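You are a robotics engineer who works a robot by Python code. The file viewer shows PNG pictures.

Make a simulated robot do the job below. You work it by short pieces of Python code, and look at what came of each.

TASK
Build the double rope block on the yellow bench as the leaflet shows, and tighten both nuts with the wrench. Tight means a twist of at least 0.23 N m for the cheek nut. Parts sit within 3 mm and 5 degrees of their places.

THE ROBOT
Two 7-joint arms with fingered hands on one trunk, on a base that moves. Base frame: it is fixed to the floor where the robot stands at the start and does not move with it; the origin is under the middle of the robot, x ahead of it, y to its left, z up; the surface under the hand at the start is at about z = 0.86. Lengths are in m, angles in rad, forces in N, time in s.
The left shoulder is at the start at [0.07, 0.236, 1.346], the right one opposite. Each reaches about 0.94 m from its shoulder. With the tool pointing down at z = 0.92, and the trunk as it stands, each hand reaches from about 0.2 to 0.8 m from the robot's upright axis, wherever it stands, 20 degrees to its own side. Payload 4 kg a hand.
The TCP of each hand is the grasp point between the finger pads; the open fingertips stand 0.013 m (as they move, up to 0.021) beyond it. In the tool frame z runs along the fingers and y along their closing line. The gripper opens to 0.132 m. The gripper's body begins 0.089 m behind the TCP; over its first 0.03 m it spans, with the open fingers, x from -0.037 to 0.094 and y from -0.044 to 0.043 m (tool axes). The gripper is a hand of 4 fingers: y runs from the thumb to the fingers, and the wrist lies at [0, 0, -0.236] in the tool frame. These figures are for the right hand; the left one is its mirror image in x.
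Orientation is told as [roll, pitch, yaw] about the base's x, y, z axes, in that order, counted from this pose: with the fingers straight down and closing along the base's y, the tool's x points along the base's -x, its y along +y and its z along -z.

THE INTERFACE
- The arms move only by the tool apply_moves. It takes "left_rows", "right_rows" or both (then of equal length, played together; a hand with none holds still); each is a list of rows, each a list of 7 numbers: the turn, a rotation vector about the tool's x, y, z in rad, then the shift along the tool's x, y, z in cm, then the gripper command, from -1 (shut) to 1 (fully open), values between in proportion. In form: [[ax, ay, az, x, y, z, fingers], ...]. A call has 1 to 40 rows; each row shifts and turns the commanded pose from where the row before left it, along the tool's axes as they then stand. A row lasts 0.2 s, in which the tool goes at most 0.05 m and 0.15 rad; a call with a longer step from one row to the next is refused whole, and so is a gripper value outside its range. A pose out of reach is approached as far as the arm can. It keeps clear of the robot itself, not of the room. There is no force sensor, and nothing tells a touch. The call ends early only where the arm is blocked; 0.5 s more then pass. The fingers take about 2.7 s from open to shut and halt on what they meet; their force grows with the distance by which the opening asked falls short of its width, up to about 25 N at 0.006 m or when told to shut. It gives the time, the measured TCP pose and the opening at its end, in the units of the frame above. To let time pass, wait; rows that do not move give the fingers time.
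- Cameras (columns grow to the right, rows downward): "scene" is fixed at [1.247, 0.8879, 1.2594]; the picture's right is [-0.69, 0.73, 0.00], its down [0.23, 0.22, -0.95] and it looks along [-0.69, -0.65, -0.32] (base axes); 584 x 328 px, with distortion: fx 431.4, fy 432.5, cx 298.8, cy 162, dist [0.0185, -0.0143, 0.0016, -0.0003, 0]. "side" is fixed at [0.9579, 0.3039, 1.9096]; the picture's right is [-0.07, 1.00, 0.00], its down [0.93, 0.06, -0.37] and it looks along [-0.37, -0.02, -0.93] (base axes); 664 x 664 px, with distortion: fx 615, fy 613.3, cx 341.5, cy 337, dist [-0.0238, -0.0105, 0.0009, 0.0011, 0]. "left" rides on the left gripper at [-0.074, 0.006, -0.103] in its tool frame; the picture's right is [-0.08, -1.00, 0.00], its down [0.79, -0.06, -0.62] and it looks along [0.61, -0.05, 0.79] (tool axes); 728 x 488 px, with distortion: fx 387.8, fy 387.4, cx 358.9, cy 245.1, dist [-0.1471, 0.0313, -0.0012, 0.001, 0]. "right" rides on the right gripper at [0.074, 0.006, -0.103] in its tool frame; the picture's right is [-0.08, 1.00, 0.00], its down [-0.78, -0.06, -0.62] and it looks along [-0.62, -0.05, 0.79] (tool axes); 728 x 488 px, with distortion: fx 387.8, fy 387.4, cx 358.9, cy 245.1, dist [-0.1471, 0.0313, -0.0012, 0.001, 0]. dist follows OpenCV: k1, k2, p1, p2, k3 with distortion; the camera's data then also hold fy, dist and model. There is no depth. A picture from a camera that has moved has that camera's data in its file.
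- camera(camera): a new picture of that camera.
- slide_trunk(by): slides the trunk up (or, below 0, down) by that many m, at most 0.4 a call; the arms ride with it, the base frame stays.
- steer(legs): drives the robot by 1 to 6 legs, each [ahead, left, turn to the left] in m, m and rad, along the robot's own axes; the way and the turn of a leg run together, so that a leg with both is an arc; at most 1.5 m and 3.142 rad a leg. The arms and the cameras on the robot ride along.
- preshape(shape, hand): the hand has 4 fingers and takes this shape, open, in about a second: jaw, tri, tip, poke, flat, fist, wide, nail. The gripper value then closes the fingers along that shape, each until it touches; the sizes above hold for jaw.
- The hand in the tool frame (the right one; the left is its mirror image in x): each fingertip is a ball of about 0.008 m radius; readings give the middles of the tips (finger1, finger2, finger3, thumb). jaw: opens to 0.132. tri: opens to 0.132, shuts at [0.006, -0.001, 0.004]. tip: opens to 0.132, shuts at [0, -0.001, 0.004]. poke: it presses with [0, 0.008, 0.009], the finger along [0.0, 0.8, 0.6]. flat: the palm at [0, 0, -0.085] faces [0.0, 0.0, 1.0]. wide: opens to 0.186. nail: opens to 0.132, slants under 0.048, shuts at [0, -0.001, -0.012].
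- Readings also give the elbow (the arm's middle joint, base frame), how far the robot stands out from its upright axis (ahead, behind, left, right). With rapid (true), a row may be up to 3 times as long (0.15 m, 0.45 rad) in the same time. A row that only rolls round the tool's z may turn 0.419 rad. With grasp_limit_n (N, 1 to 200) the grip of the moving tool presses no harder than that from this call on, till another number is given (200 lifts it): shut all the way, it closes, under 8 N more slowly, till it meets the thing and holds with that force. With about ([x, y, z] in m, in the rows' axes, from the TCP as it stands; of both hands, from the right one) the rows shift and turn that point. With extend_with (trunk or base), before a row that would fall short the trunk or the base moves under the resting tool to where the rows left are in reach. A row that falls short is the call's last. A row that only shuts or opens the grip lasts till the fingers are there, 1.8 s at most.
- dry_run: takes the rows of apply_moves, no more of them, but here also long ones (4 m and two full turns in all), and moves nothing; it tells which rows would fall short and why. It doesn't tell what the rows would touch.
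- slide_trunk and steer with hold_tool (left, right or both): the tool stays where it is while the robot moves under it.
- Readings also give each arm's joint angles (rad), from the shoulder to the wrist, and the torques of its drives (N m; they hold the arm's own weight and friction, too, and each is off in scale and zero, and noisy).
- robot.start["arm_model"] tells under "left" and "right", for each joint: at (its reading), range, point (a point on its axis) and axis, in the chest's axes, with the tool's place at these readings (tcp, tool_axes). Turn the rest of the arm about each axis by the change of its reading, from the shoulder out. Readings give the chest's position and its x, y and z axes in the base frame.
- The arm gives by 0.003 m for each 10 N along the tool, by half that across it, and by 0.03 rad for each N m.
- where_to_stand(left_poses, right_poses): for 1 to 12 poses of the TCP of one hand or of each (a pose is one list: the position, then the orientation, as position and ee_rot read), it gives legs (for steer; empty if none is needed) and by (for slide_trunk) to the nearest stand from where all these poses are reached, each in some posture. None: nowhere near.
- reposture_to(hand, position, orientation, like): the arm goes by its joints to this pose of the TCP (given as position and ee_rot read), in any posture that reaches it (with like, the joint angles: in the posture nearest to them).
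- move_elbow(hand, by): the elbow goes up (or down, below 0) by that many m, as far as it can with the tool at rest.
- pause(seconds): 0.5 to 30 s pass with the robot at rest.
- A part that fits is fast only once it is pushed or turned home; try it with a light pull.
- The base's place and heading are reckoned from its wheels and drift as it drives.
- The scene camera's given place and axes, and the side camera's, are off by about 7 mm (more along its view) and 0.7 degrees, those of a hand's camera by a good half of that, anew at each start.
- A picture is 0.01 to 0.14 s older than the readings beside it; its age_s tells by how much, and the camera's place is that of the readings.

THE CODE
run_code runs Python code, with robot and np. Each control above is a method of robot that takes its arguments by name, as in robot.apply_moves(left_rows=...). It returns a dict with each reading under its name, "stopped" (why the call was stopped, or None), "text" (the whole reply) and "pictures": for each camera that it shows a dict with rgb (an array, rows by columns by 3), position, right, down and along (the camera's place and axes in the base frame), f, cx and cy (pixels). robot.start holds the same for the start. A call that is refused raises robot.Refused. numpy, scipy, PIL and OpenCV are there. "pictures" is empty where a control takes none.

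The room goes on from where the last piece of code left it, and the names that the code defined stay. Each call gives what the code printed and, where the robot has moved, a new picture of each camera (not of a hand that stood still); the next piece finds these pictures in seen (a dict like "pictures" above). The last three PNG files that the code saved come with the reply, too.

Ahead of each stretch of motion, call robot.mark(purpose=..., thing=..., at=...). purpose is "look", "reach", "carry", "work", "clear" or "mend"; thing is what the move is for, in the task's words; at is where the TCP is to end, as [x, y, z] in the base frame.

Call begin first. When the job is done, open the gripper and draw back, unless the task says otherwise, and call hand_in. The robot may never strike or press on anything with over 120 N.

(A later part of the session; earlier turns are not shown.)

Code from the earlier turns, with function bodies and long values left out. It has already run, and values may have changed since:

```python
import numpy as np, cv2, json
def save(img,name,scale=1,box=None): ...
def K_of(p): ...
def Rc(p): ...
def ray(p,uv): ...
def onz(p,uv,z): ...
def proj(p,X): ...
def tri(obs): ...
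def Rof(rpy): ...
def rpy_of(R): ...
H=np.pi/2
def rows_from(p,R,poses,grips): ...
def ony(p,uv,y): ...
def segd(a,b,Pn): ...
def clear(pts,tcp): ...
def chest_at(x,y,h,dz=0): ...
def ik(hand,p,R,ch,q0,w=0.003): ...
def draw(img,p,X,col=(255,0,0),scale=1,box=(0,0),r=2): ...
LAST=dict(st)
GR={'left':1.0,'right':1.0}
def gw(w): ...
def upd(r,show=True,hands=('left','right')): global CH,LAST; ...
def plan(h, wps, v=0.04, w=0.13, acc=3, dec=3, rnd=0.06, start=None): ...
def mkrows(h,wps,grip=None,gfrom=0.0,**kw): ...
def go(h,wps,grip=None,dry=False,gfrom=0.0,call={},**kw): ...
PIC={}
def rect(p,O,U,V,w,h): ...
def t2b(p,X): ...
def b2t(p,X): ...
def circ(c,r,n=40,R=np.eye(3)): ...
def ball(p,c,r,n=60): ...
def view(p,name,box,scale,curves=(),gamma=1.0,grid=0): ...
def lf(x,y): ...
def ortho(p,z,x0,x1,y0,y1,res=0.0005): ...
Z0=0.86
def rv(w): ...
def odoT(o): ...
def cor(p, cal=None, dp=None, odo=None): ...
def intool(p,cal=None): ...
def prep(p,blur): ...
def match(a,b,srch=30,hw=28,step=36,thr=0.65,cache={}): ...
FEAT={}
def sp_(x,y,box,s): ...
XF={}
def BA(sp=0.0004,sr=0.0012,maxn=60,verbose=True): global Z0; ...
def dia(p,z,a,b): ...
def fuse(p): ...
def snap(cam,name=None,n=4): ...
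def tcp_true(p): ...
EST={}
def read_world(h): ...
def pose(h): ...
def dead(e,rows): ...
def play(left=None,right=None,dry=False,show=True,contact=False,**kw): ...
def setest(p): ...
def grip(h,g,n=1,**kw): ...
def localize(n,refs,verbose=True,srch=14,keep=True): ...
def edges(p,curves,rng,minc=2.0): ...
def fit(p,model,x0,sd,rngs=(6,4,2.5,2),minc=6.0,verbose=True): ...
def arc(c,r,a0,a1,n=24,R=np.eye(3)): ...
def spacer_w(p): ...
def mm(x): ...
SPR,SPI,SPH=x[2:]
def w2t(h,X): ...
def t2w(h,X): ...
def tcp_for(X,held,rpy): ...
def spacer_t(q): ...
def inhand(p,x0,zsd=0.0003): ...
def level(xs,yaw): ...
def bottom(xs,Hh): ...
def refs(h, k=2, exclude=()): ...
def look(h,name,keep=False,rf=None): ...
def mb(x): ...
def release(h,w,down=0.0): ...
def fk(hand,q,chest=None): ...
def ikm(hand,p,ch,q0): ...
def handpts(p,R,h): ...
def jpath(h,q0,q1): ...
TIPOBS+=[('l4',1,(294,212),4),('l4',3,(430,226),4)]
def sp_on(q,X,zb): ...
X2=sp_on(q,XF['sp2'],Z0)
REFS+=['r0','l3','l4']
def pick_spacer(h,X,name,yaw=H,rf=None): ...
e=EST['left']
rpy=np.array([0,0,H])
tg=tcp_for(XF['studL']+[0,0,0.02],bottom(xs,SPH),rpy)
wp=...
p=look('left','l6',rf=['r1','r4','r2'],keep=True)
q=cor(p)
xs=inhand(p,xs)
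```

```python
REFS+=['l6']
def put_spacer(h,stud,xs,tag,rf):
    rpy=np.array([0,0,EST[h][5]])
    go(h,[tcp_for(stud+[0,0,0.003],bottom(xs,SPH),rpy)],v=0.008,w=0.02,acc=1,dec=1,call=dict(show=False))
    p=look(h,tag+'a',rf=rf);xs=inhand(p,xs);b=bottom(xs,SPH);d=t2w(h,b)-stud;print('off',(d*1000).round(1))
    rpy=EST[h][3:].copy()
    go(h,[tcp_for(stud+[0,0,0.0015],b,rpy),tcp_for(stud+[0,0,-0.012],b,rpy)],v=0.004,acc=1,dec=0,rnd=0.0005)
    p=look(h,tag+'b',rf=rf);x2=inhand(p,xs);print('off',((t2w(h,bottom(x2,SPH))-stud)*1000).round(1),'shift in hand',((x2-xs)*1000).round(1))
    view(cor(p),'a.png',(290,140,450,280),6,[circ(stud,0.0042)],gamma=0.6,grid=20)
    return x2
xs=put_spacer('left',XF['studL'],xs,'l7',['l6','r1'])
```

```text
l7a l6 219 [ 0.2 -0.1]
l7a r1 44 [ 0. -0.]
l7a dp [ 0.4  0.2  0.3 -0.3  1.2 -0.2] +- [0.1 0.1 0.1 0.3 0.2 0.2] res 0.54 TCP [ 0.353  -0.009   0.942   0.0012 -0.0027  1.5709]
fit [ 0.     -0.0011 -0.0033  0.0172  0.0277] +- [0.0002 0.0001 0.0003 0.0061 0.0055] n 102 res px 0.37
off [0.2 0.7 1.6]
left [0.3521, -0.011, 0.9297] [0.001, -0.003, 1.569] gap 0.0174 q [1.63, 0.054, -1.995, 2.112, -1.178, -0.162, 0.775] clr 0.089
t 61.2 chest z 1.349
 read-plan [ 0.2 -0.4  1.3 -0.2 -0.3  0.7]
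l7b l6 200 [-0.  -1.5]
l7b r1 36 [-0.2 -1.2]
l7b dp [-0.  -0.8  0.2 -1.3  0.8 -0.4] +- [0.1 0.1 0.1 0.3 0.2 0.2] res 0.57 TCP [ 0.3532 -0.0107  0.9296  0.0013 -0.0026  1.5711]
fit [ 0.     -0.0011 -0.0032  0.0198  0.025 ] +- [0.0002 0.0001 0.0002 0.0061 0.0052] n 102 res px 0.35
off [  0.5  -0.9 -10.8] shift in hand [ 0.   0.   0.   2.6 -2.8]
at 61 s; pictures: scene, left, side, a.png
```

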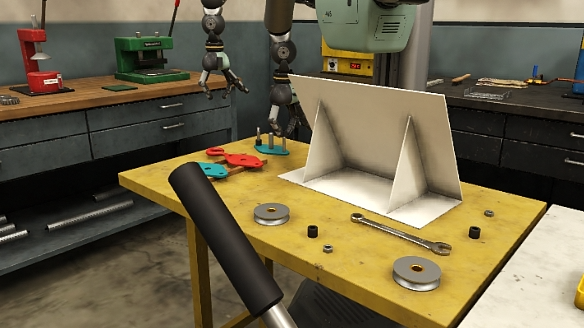

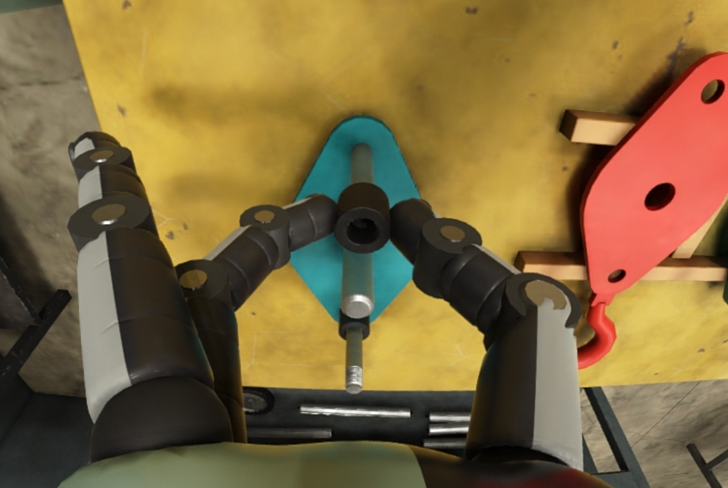

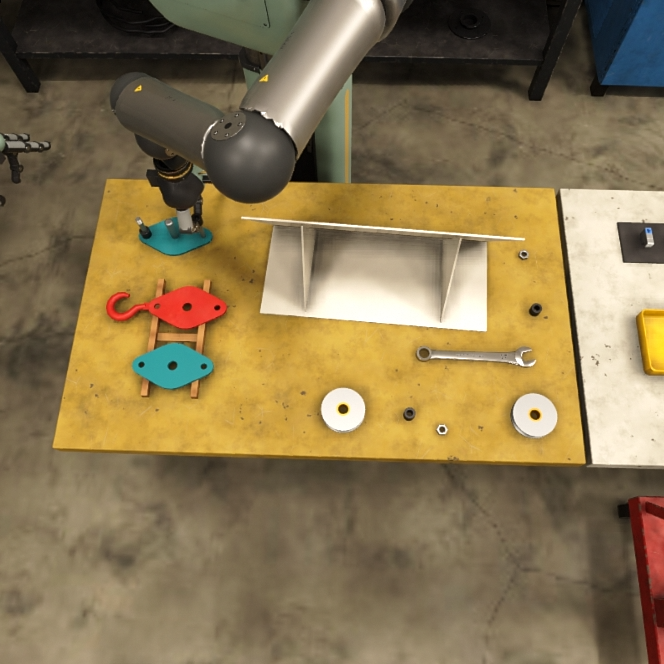

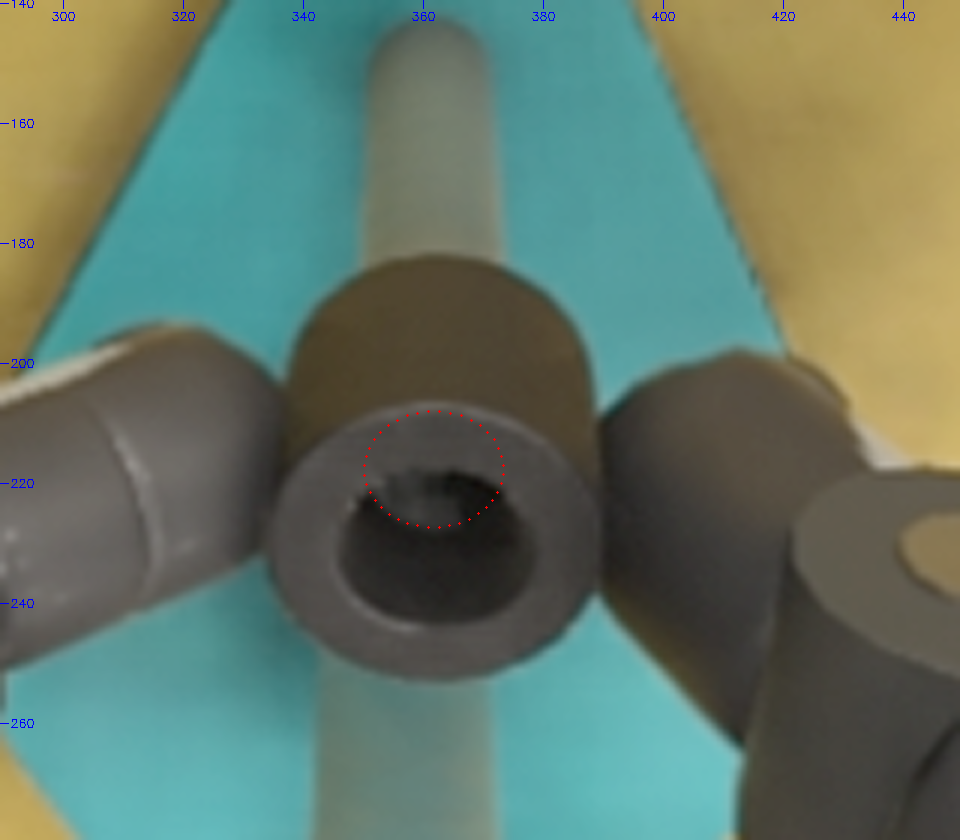

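```python
ZP=0.8655
def seat(h,stud,b,z,w,v=0.012):
    rpy=EST[h][3:].copy();tg=tcp_for(np.r_[stud[:2],z+0.0003],b,rpy);tg[:2]=0.5*(tg[:2]+EST[h][:2])
    go(h,[tg],v=v,acc=1,dec=3)
seat('left',XF['studL'],bottom(xs,SPH),ZP,0.032)
p=look('left','l8',rf=['l6','r2']);x2=inhand(p,xs);print(t2w('left',bottom(x2,SPH)),((x2-xs)*1000).round(1))
ss=cor(PIC['s3']);l2=cor(PIC['l2'])
view(l2,'a.png',(380,160,560,245),8,grid=10)
view(ss,'b.png',(310,380,460,445),10,grid=10)
view(cor(PIC['c2']),'c.png',(245,195,340,260),12,grid=10)
```

```text
left [0.352, -0.0115, 0.8805] [0.001, -0.003, 1.569] gap 0.0174 q [1.529, 0.035, -2.077, 2.019, -1.126, -0.253, 0.7] clr 0.085
t 62.8 chest z 1.3491
 read-plan [-0.1 -0.4 -0.3 -0.3 -0.4  0.6]
l8 l6 113 [-0.5  1. ]
l8 r2 18 [-0.6  0.2]
l8 dp [-0.3 -0.1 -0.7  0.1 -0.1  0.5] +- [0.1 0.1 0.1 0.4 0.2 0.2] res 0.57 TCP [ 0.3528 -0.0103  0.88    0.0004 -0.0031  1.5718]
fit [ 0.0001 -0.0012 -0.0038  0.0109  0.0144] +- [0.0003 0.0001 0.0004 0.0066 0.0049] n 72 res px 0.36
[ 0.3541 -0.0106  0.8655] [  0.1  -0.1  -0.5  -8.9 -10.5]
at 63 s; pictures: scene, left, side, a.png, b.png, c.png
```

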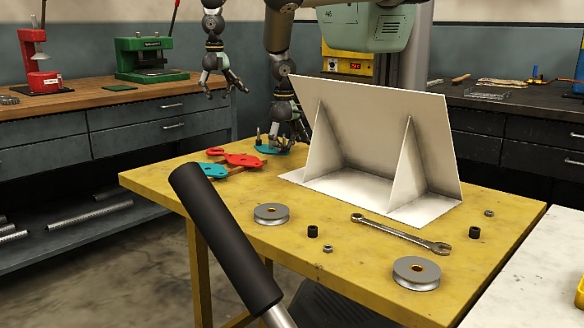

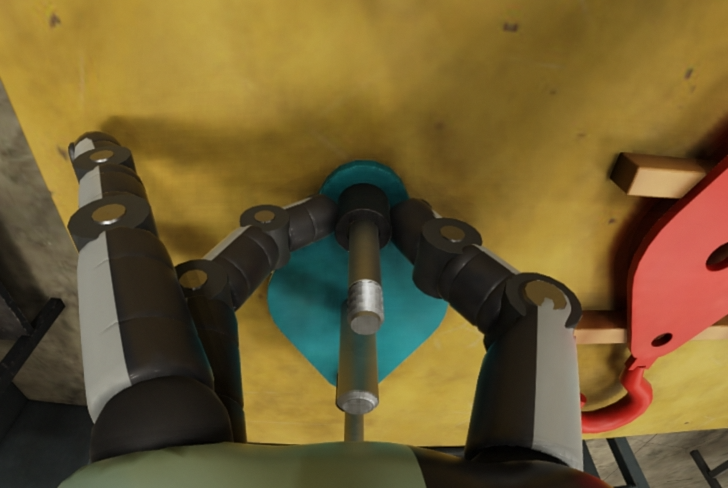

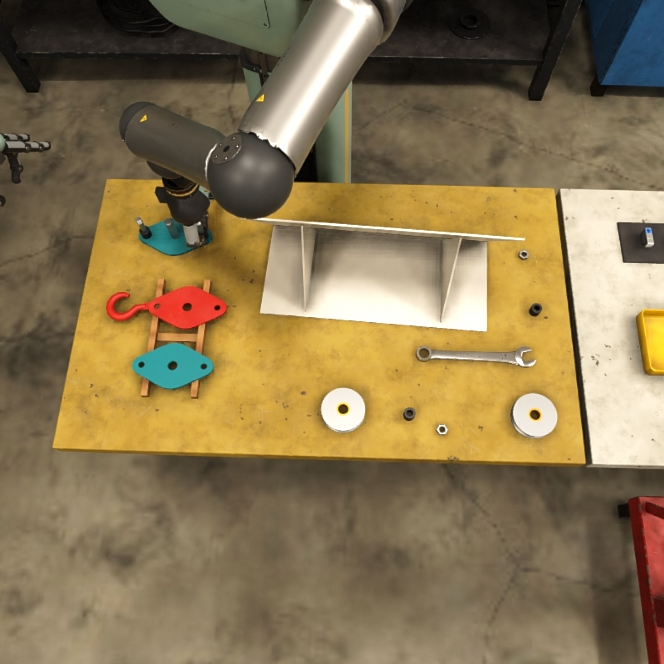

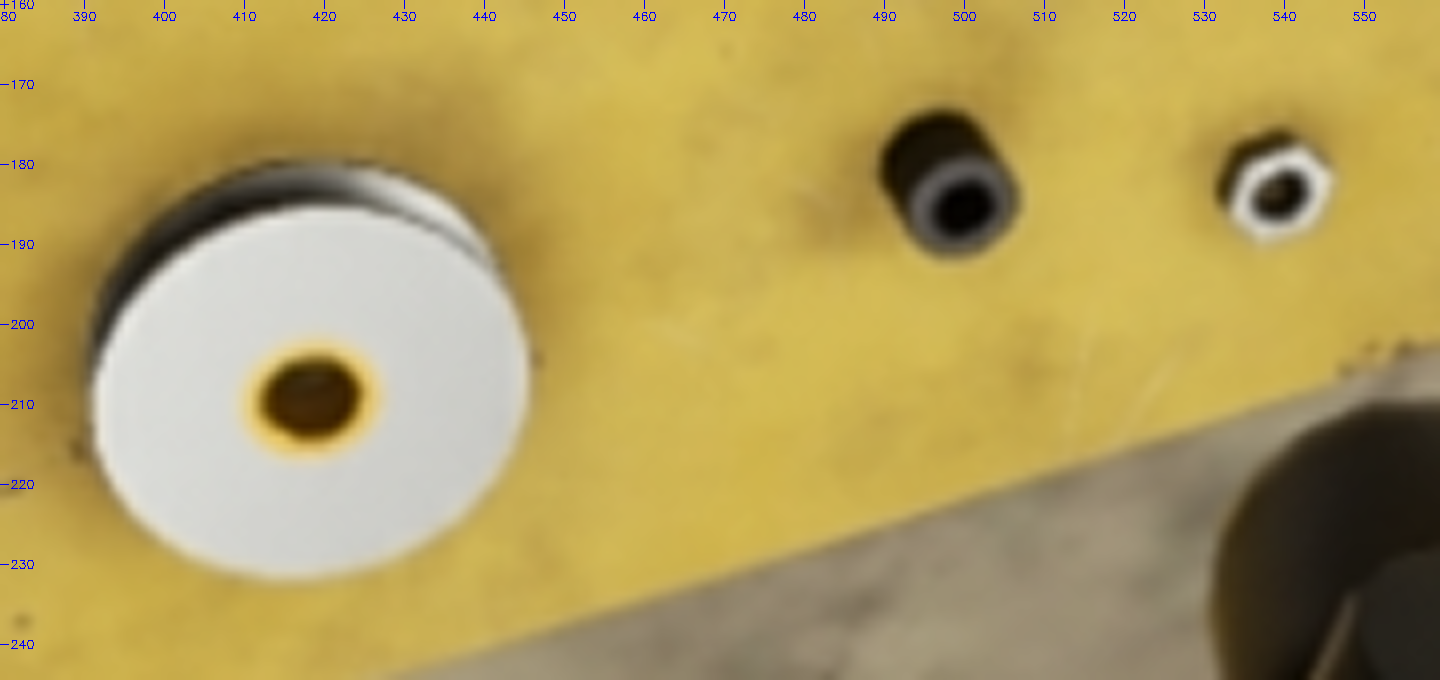

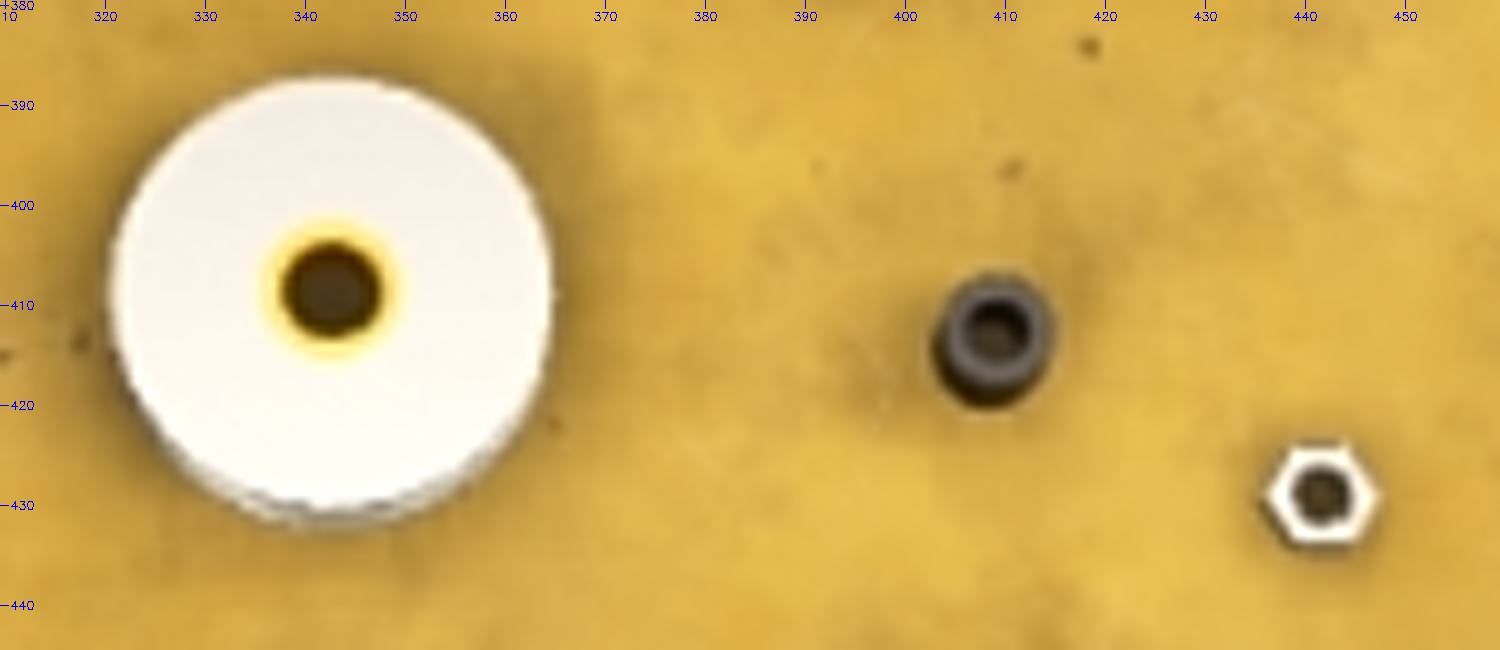

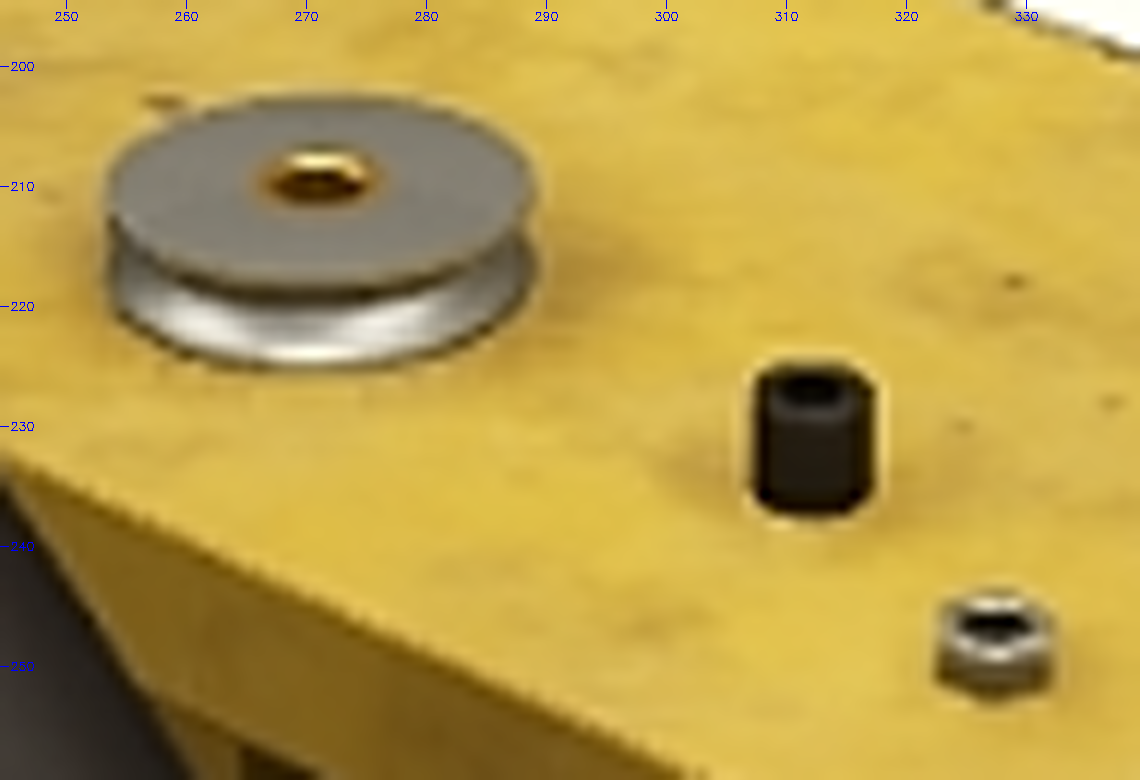

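```python
c2=cor(PIC['c2'])
SH1,e_=tri([(l2,(418.3,209.2)),(ss,(342.6,408.5)),(c2,(271,209.3))]);print(SH1,e_)
SP3,e_=tri([(l2,(499.7,185)),(ss,(409.2,412.5)),(c2,(312.3,227))]);print(SP3,e_)
NB,e_=tri([(l2,(539.3,183.6)),(ss,(441.7,429)),(c2,(327.5,246.6))]);print(NB,e_)
print('sheave D',dia(ss,SH1[2],(320.4,408.5),(364.8,408.5)),'bore',dia(ss,SH1[2],(337.6,408.5),(347.8,408.5)),'nut AF',dia(ss,NB[2],(441.7,424),(441.7,434)))
robot.mark(purpose='clear',thing='second spacer',at=[0.353,-0.01,0.98])
release('left',0.036);print(LAST['left_finger_gap'])
e=EST['left'];go('left',[np.r_[e[:2],0.98,0,0,H]],v=0.035)
robot.mark(purpose='reach',thing='first sheave',at=[float(SH1[0]),float(SH1[1]),0.874])
r=upd(robot.preshape(shape='jaw',hand='left'),hands=('left',));GR['left']=1.0
wp=[[0.6,-0.012,0.985,0,0,H],np.r_[SH1[:2],0.97,0,0,H],np.r_[SH1[:2],0.91,0,0,H]]
r=go('left',wp,grip=gw(0.1),rnd=0.1,dry=True)
if 'every row is in reach' in r['text']:
    go('left',wp,grip=gw(0.1),rnd=0.1)
    p=look('left','l9',rf=['l2','s3','l3'],keep=True)
    view(cor(p),'a.png',(200,60,520,290),4,[circ(SH1,0.038,80),circ(SH1,0.0088)],gamma=0.8,grid=20);print(p['tips'])
```

```text
[0.6861 0.2871 0.8785] [array([-0.1,  0.5]), array([-0. , -0.3]), array([0.2, 0.3])]
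[0.6852 0.4023 0.8781] [array([-0.1,  0.3]), array([ 0. , -0.2]), array([0. , 0.2])]
[0.7081 0.4598 0.8677] [array([0.1, 0.2]), array([-0.1, -0.1]), array([0. , 0.1])]
sheave D 0.07674143399088629 bore 0.017629235853210846 nut AF 0.017575356583544734
0.0386
left [0.3531, -0.0112, 0.9806] [-0.007, 0.006, 1.57] gap 0.0383 q [1.74, 0.084, -1.897, 2.203, -1.22, -0.054, 0.845] clr 0.092
t 66.2 chest z 1.3448
 read-plan [ 0.9 -0.3  0.6 -7.   6.   1.8]
left [0.353, -0.0089, 0.979] [-0.005, 0.006, 1.569] gap 0.1321 q [1.74, 0.082, -1.899, 2.203, -1.22, -0.056, 0.846] clr 0.09
t 67.1 chest z 1.3449
18 every row is in reach
left fingertips at the last pose, as now bent (base frame): [[0.61, 0.31, 0.906], [0.613, 0.287, 0.905], [0.61, 0.264, 0.906], [0.759, 0.287, 0.907]]
left [0.6857, 0.2854, 0.9121] [0.001, 0.001, 1.568] gap 0.0992 q [1.717, 0.913, -2.189, 1.587, -1.065, 0.082, -0.572] clr 0.149
t 71.7 chest z 1.3433
 read-plan [-0.4 -0.   2.1  1.   1.  -0.2]
l9 l2 187 [0.  0.9]
l9 s3 224 [0.2 0.9]
l9 l3 164 [0.1 0.9]
l9 dp [ 0.2  0.8 -0.8 -2.1  0.1 -0.5] +- [0.1 0.1 0.1 0.2 0.1 0.2] res 0.35 TCP [0.6865 0.2879 0.912  0.0008 0.0032 1.5706]
[[-0.0219  0.0569  0.0049]
 [-0.0001  0.0578  0.005 ]
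 [ 0.023   0.0585  0.0047]
 [ 0.0005 -0.0586  0.0044]]
at 72 s; pictures: scene, left, side, a.png
```

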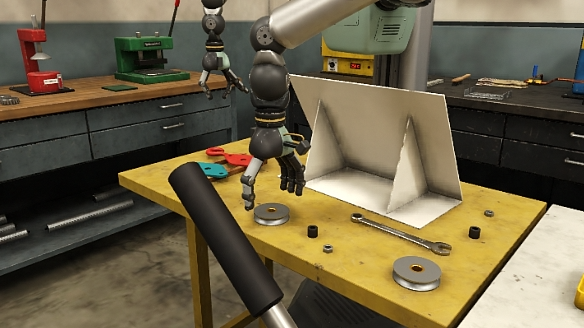

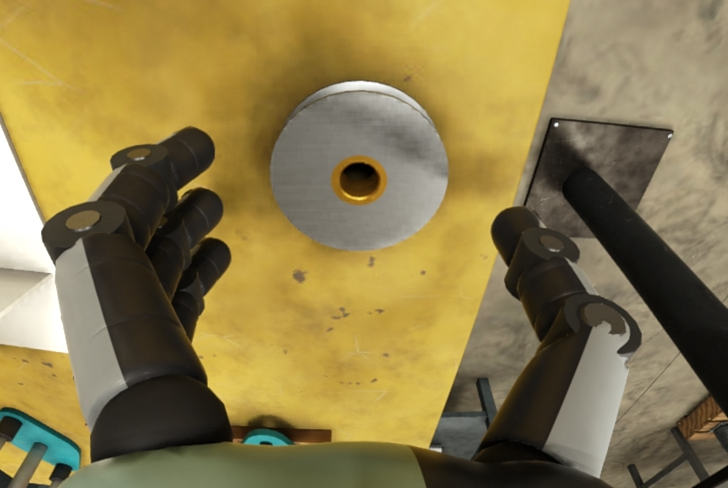

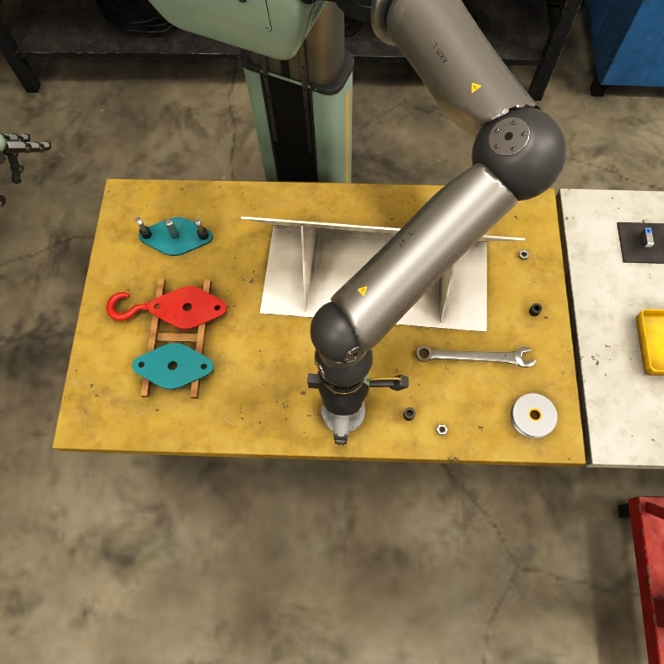

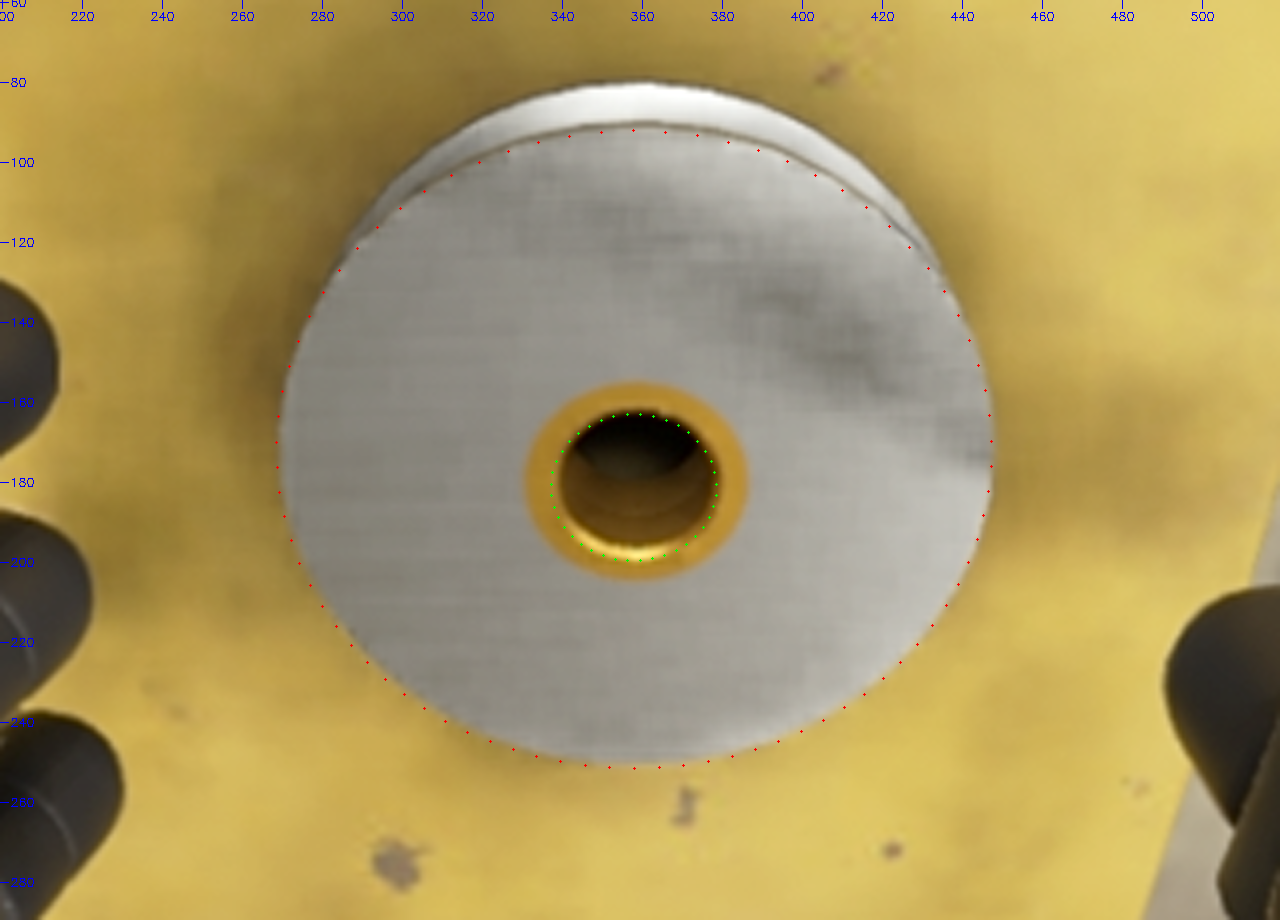

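```python
q=cor(PIC['l9'])
def m_(x):
    c=np.r_[x[:2],Z0+x[2]];d=q['position']-c;a=np.arctan2(d[1],d[0])
    return[arc(c,x[3],a+0.9,a+2*np.pi-0.9,70),circ(c,x[4],36),arc(np.r_[x[:2],Z0+0.0005],x[3],a-0.7,a+0.7,24)]
x=fit(q,m_,[SH1[0],SH1[1],0.017,0.038,0.012],[.002,.002,.002,.001,.001],rngs=(4,3,2));SH1=np.r_[x[:2],Z0+x[2]];SHH,SHR,SHB=x[2:]
def sheave_t(q):
    def m(x):
        R=rv([x[3],x[4],0]);c=x[:3];d=q['position']-c;a=np.arctan2(d[1],d[0])
        return[arc(c,SHR,a+0.7,a+1.2,12,R),arc(c,SHR,a-1.2,a-0.7,12,R),arc(c,SHR,a+1.8,a+2*np.pi-1.8,40,R),circ(c,SHB,36,R),arc(c+(SHH-0.0005)*R[:,2],SHR,a-0.7,a+0.7,24,R)]
    return m
def sh_inhand(p,x0,zsd=0.001):
    q=intool(p);return fit(q,sheave_t(q),x0,[.003,.003,zsd,.05,.05],rngs=(6,4,3,2))
go('left',[np.r_[SH1[:2],Z0+0.0141,0,0,H]],grip=gw(0.092),v=0.014,acc=1,dec=2,call=dict(show=False))
grip('left',-1,grasp_limit_n=12)
p=look('left','l10',rf=['l9']);print(p['tips'])
xs=sh_inhand(p,np.r_[w2t('left',SH1),0,0],0.0003)
robot.mark(purpose='carry',thing='first sheave',at=[0.3565,-0.066,0.88])
e=EST['left'];go('left',[e+[0,0,0.012,0,0,0]],v=0.005,acc=1,dec=0);p=snap('left','l11');xs=sh_inhand(p,xs);print(p['tips'])
q=intool(p);view(q,'a.png',(200,100,520,330),4,sheave_t(q)(xs),gamma=0.8,grid=20)
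```

```text
fit [0.6865 0.2864 0.0159 0.0386 0.0119] +- [0.     0.0001 0.0003 0.0001 0.    ] n 135 res px 0.02
left [0.6851, 0.2855, 0.8745] [-0.003, -0.003, 1.568] gap 0.0669 q [1.634, 0.881, -2.192, 1.532, -0.997, 0.052, -0.583] clr 0.13
t 74.8 chest z 1.3433
 read-plan [-1.   0.4  0.  -0.6 -1.4 -0.5]
l10 l9 138 [1.4 1.1]
l10 dp [ 1.2  0.3 -0.7 -0.7 -0.8  0.6] +- [0.1 0.1 0.1 0.4 0.2 0.3] res 0.33 TCP [ 0.686   0.2874  0.8745 -0.0037 -0.0025  1.5706]
[[-0.0231  0.0352  0.0053]
 [ 0.0002  0.0438  0.0053]
 [ 0.0229  0.0365  0.0048]
 [-0.0001 -0.047   0.004 ]]
fit [ 0.001  -0.0004 -0.0022 -0.0014  0.0018] +- [0.0001 0.     0.0001 0.0025 0.0028] n 129 res px 0.05
left [0.6851, 0.2845, 0.8857] [-0.004, -0.003, 1.568] gap 0.0631 q [1.655, 0.892, -2.183, 1.553, -1.021, 0.054, -0.578] clr 0.136
t 75.9 chest z 1.3441
 read-plan [-0.9 -1.3 -0.8 -0.3 -0.5  0.1]
fit [ 0.0009  0.0003 -0.0023 -0.0017 -0.0018] +- [0.0001 0.     0.0001 0.0026 0.0029] n 125 res px 0.07
[[-0.0231  0.0352  0.0053]
 [-0.0004  0.0426  0.0046]
 [ 0.0227  0.0349  0.005 ]
 [-0.0005 -0.0443  0.0031]]
at 76 s; pictures: scene, left, side, a.png
```

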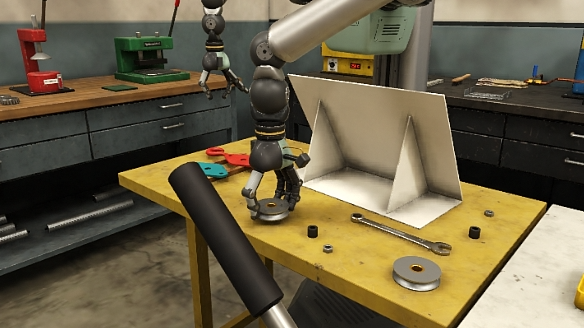

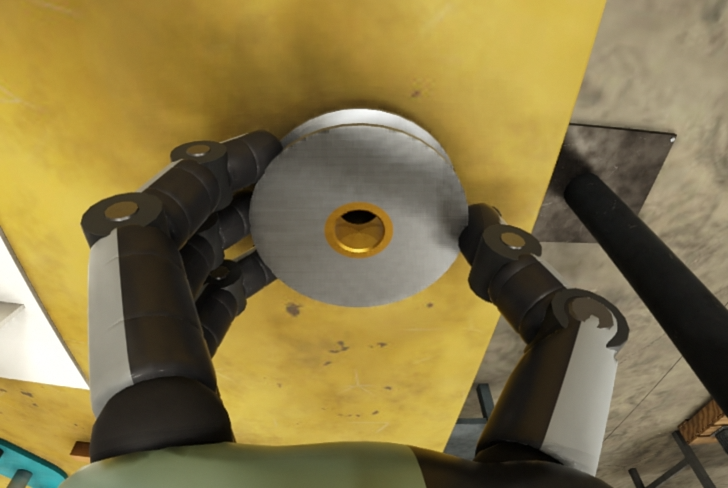

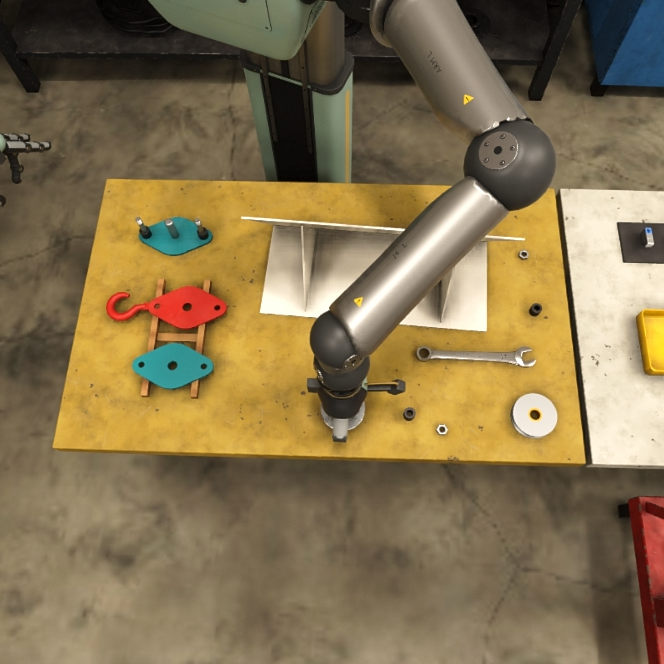

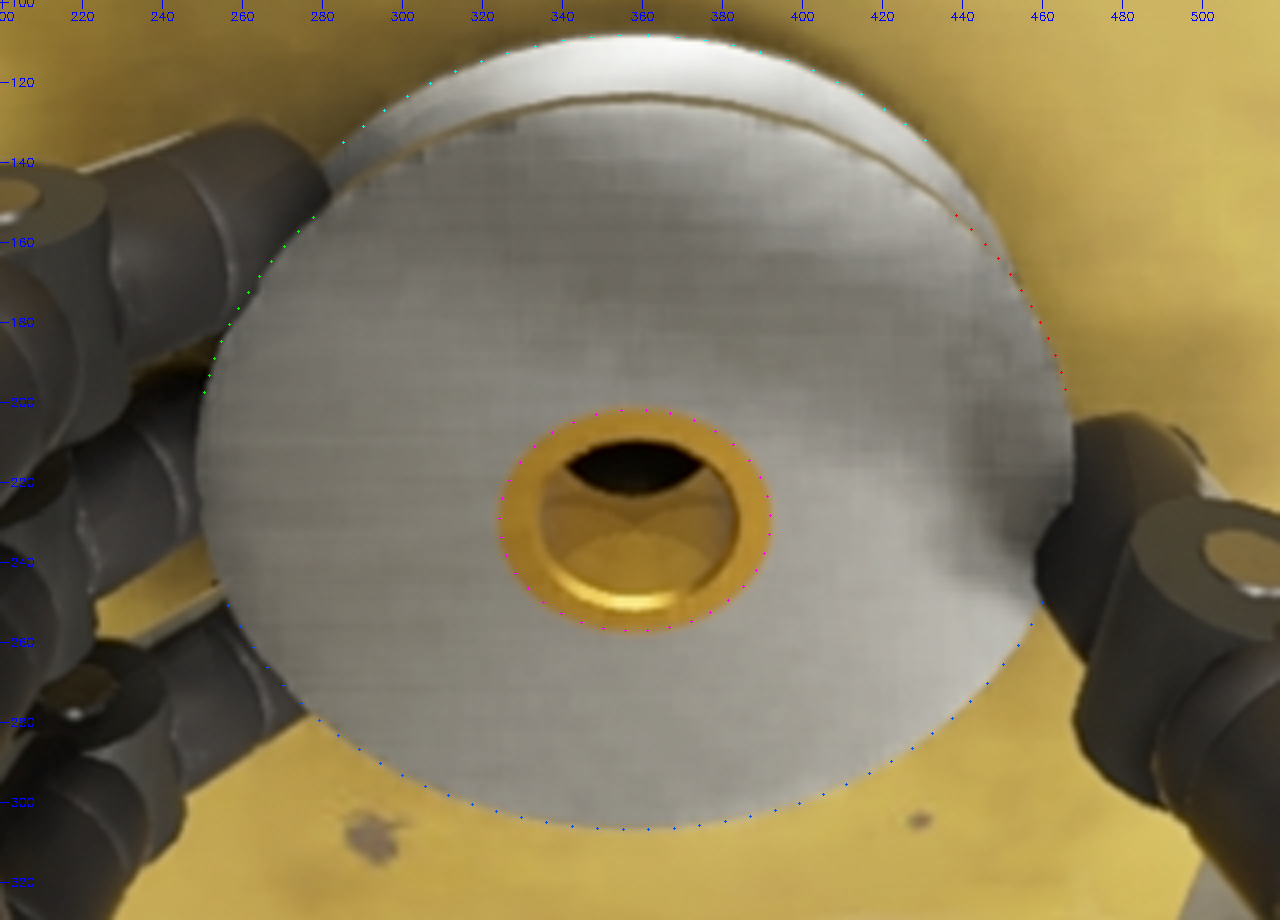

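```python
SHR*=1-0.001/0.148;SHB*=1-0.001/0.148;SHH=0.017
def sheave_t(q):
    def m(x):
        R=rv([x[3],x[4],0]);c=x[:3];d=q['position']-c;a=np.arctan2(d[1],d[0])
        return[arc(c,SHR,a+0.8,a+1.2,12,R),arc(c,SHR,a-1.2,a-0.8,12,R),arc(c,SHR,a+1.9,a+2*np.pi-1.9,40,R),circ(c,SHB,36,R),arc(c+0.0153*R[:,2],SHR,a-0.7,a+0.7,24,R)]
    return m
xs=sh_inhand(PIC['l11'],xs+[-0.0007,0,-0.001,0,0])
e=EST['left'];rpy=np.array([0,0,H]);tg=tcp_for(XF['axle']+[0,0,0.016],bottom(xs,SHH),rpy);print(tg)
wp=[np.r_[e[:2],0.97,rpy],[0.62,-0.05,0.975,0,0,H],np.r_[tg[:2],0.972,rpy],tg]
r=go('left',wp,v=0.03,rnd=0.07,dry=True)
if 'every row is in reach' in r['text']:
    go('left',wp,v=0.03,rnd=0.07)
    p=look('left','l12',rf=['l6','r1','r4']);xs=sh_inhand(p,xs);print('off',((t2w('left',bottom(xs,SHH))-XF['axle'])*1000).round(1))
    view(cor(p),'a.png',(220,60,500,330),4,[circ(XF['axle'],0.0065),circ(XF['studL'],0.0042),circ(XF['studR'],0.0042)],gamma=0.8,grid=20)
```

```text
fit [ 0.0004  0.0003 -0.0031 -0.0015 -0.0017] +- [0.0001 0.     0.0001 0.0026 0.0028] n 123 res px 0.04
[ 0.3568 -0.0658  0.9463  0.      0.      1.5708]
26 every row is in reach
left fingertips at the last pose, as now bent (base frame): [[0.321, -0.043, 0.941], [0.314, -0.066, 0.941], [0.321, -0.089, 0.941], [0.4, -0.066, 0.943]]
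left [0.355, -0.067, 0.9468] [0.001, 0.001, 1.569] gap 0.0627 q [1.672, -0.054, -1.934, 1.963, -1.189, -0.049, 0.752] clr 0.145
t 82.1 chest z 1.343
 read-plan [-0.8 -0.4  0.5  1.   1.   0.8]
l12 l6 93 [-1.  -0.1]
l12 r1 32 [-0.6 -0.4]
l12 r4 21 [-0.6 -0.3]
l12 dp [-0.1 -0.2 -0.7 -1.6  1.3 -0.9] +- [0.1 0.1 0.1 0.6 0.3 0.2] res 0.57 TCP [ 0.3559 -0.0672  0.9462  0.0022  0.002   1.5708]
fit [ 0.0006  0.0003 -0.0029 -0.0002 -0.0003] +- [0.0001 0.     0.0001 0.0027 0.003 ] n 121 res px 0.29
off [-0.9 -1.7 15.7]
at 82 s; pictures: scene, left, side, a.png
```

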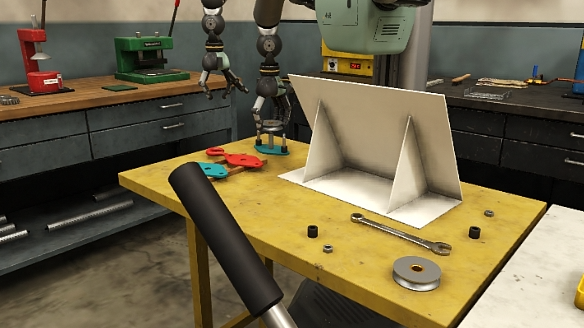

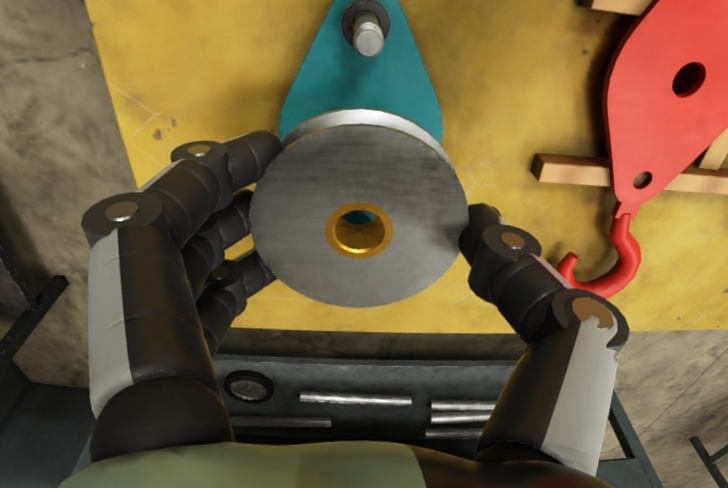

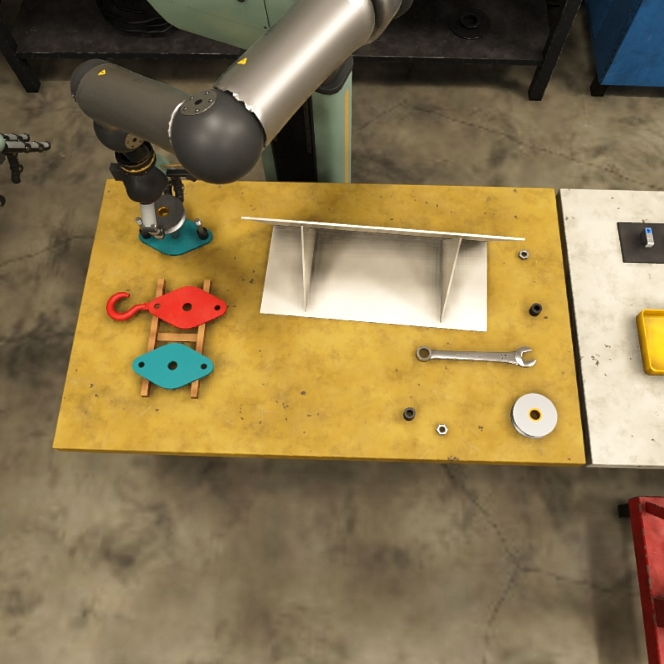

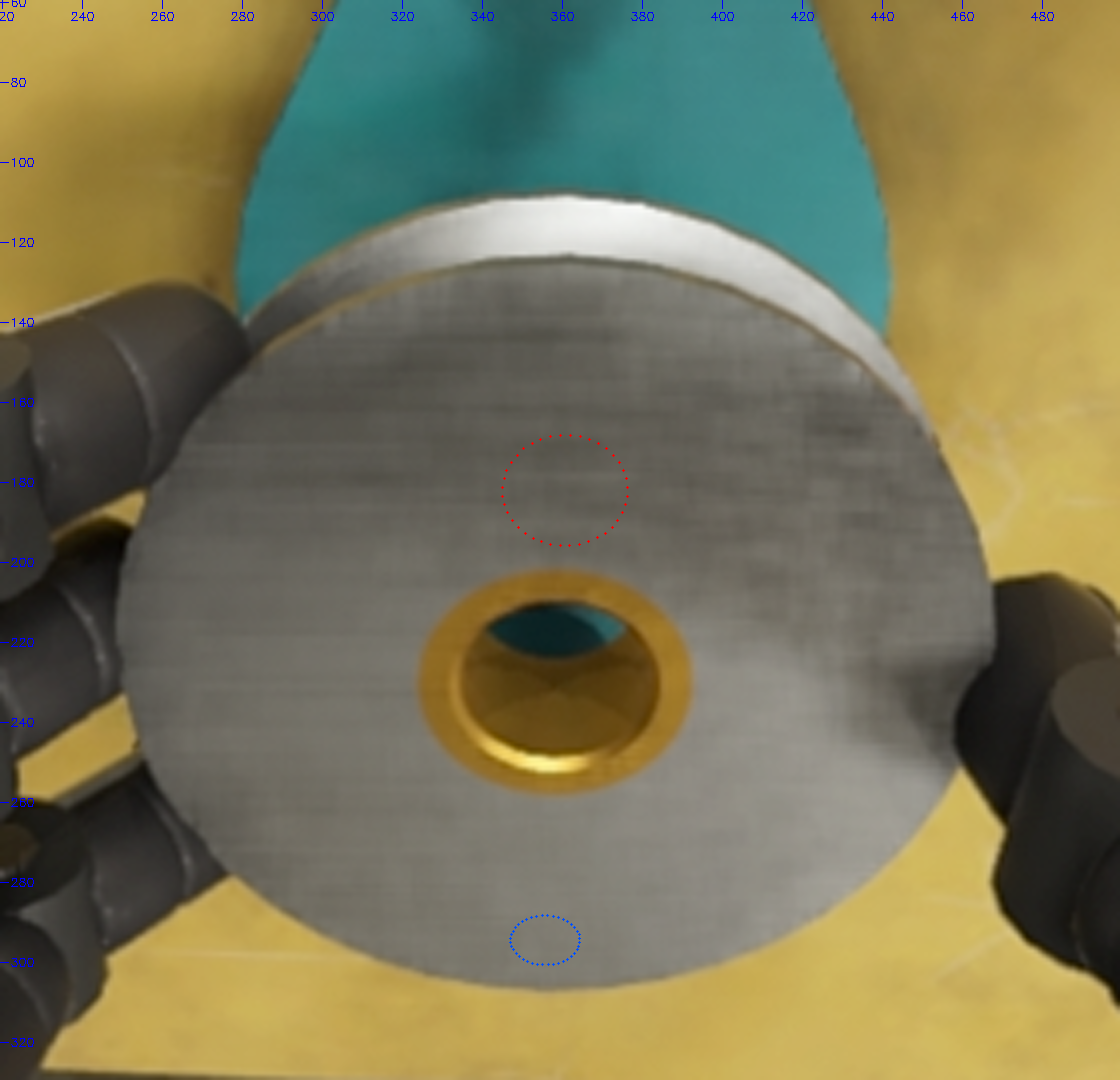

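```python
print(proj(cor(PIC['l12']),XF['studL']))
AX=np.r_[0.5*XF['axle'][:2]+0.25*(XF['studL']+XF['studR'])[:2],XF['axle'][2]]
xs[:3]=0.5*(xs[:3]+[0.0004,0.0003,-0.0031])
go('left',[tcp_for(AX+[0,0,0.003],bottom(xs,SHH),np.array([0,0,H]))],v=0.007,acc=1,dec=1)
p=look('left','l13',rf=['l6','r1','r4']);x2=sh_inhand(p,xs);print('off',((t2w('left',bottom(x2,SHH))-AX)*1000).round(1))
view(cor(p),'a.png',(300,0,440,110),8,[circ(XF['studL'],0.0042)],gamma=0.8,grid=20)
```

```text
[367.7437  42.7654]
left [0.3559, -0.0648, 0.9324] [-0.003, -0.004, 1.57] gap 0.0627 q [1.649, -0.061, -1.96, 1.948, -1.182, -0.07, 0.742] clr 0.143
t 83.0 chest z 1.343
 read-plan [ 0.2  1.7 -1.  -3.  -4.   1.8]
l13 l6 102 [ 0.5 -0.4]
l13 r1 25 [ 0.3 -0.2]
l13 r4 17 [ 0.1 -0.1]
l13 dp [ 0.5  0.1  0.5 -0.1  1.  -1.1] +- [0.1 0.1 0.1 0.5 0.3 0.2] res 0.53 TCP [ 0.3572 -0.0644  0.9332 -0.0024 -0.0051  1.5712]
fit [ 0.0006  0.0003 -0.0029 -0.0008 -0.0002] +- [0.0001 0.     0.0001 0.0027 0.0031] n 120 res px 0.33
off [0.5 1.3 2.7]
at 83 s; pictures: scene, left, side, a.png
```

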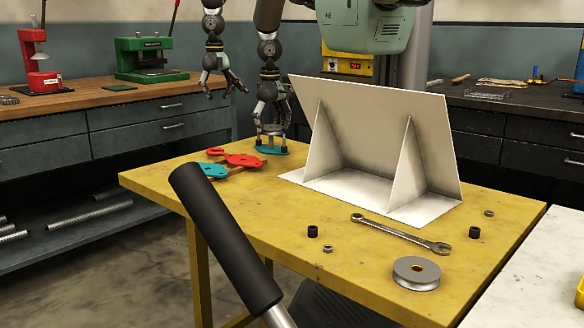

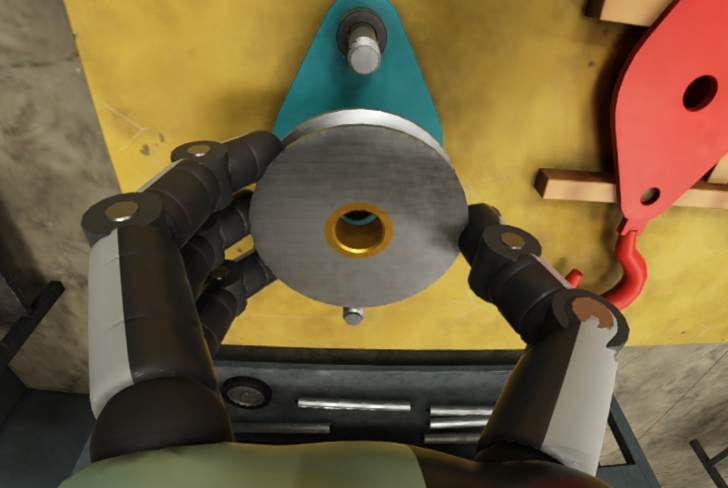

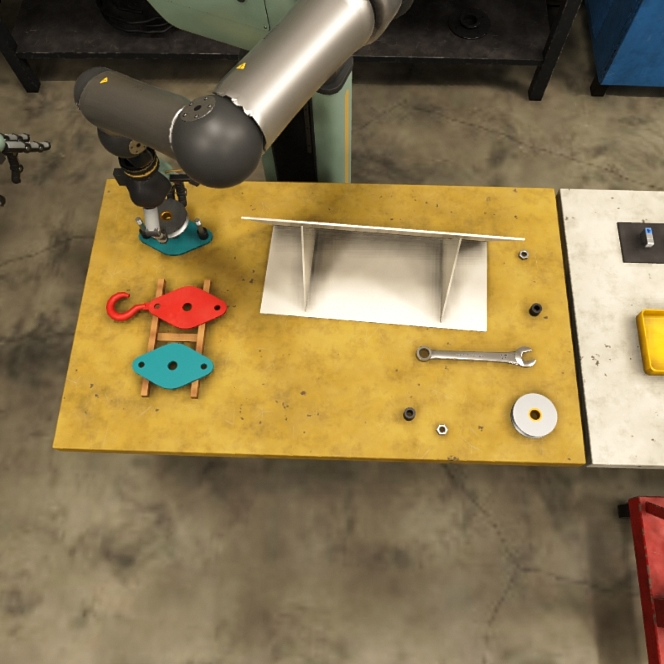

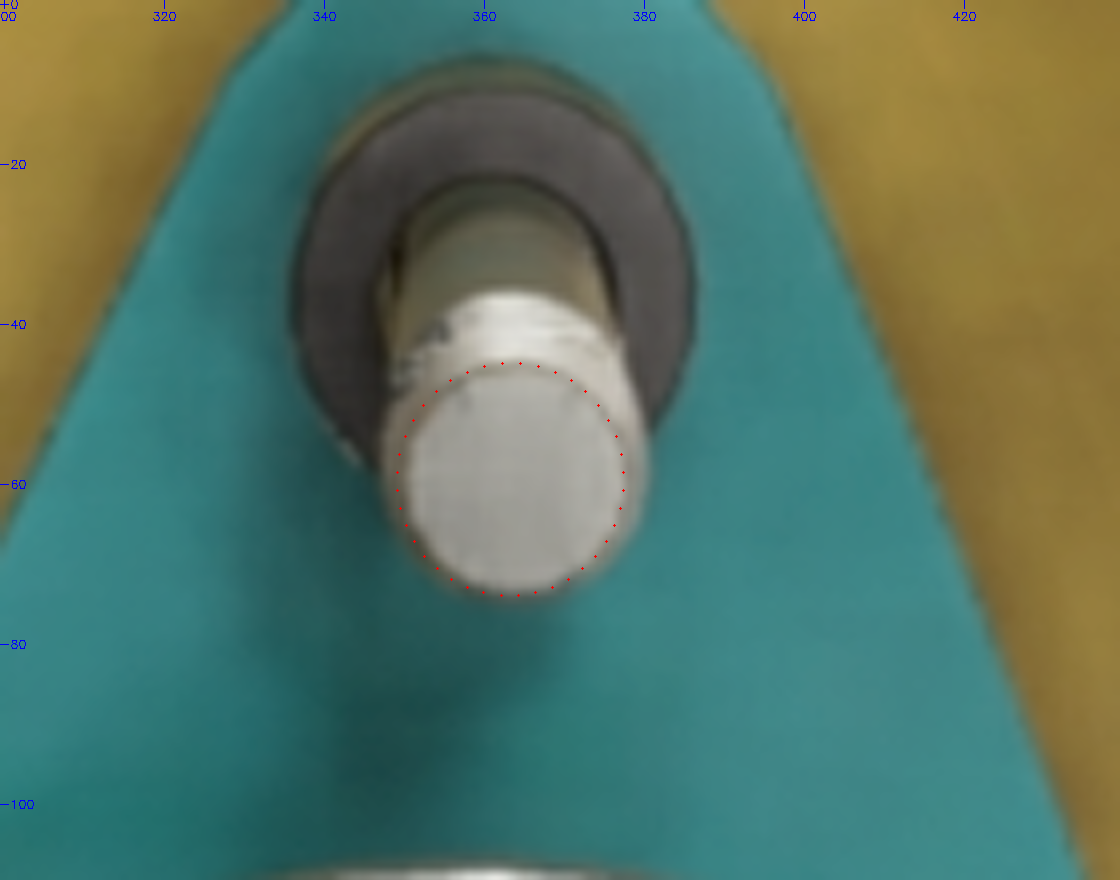

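```python
xs=x2;b=bottom(xs,SHH);e=EST['left'];d=t2w('left',b)-AX
t1=e+np.r_[-0.6*d[:2],-0.001,0,0,0];t2=t1+[0,0,-0.012,0,0,0]
go('left',[t1,t2],v=0.003,acc=1,dec=0,rnd=0.0005)
p=look('left','l14',rf=['l6','r1','r4']);x2=sh_inhand(p,xs);print('off',((t2w('left',bottom(x2,SHH))-AX)*1000).round(1),((x2-xs)*1000).round(1))
view(cor(p),'a.png',(300,40,440,360),3,[circ(XF['studL'],0.0042),circ(AX,0.0065),circ(XF['studR'],0.0042)],gamma=0.8,grid=20)
```

```text
left [0.3575, -0.0668, 0.9198] [-0.003, -0.004, 1.57] gap 0.0627 q [1.625, -0.068, -1.983, 1.925, -1.168, -0.093, 0.724] clr 0.135
t 84.4 chest z 1.343
 read-plan [ 1.6 -0.8 -0.4 -0.6  1.1  1.4]
l14 l6 103 [-1.3  0.8]
l14 r1 25 [-1.1  0.4]
l14 r4 17 [-1.2  0.7]
l14 dp [-0.7  0.3 -0.3  0.8  1.  -1.7] +- [0.1 0.1 0.1 0.5 0.2 0.2] res 0.54 TCP [ 0.3572 -0.0656  0.9197 -0.0022 -0.005   1.5709]
fit [ 0.0007  0.0003 -0.0031  0.0006  0.0022] +- [0.0001 0.     0.0001 0.0028 0.0031] n 120 res px 0.34
off [  0.5  -0.  -10.6] [ 0.1  0.1 -0.2  1.3  2.4]
at 84 s; pictures: scene, left, side, a.png
```

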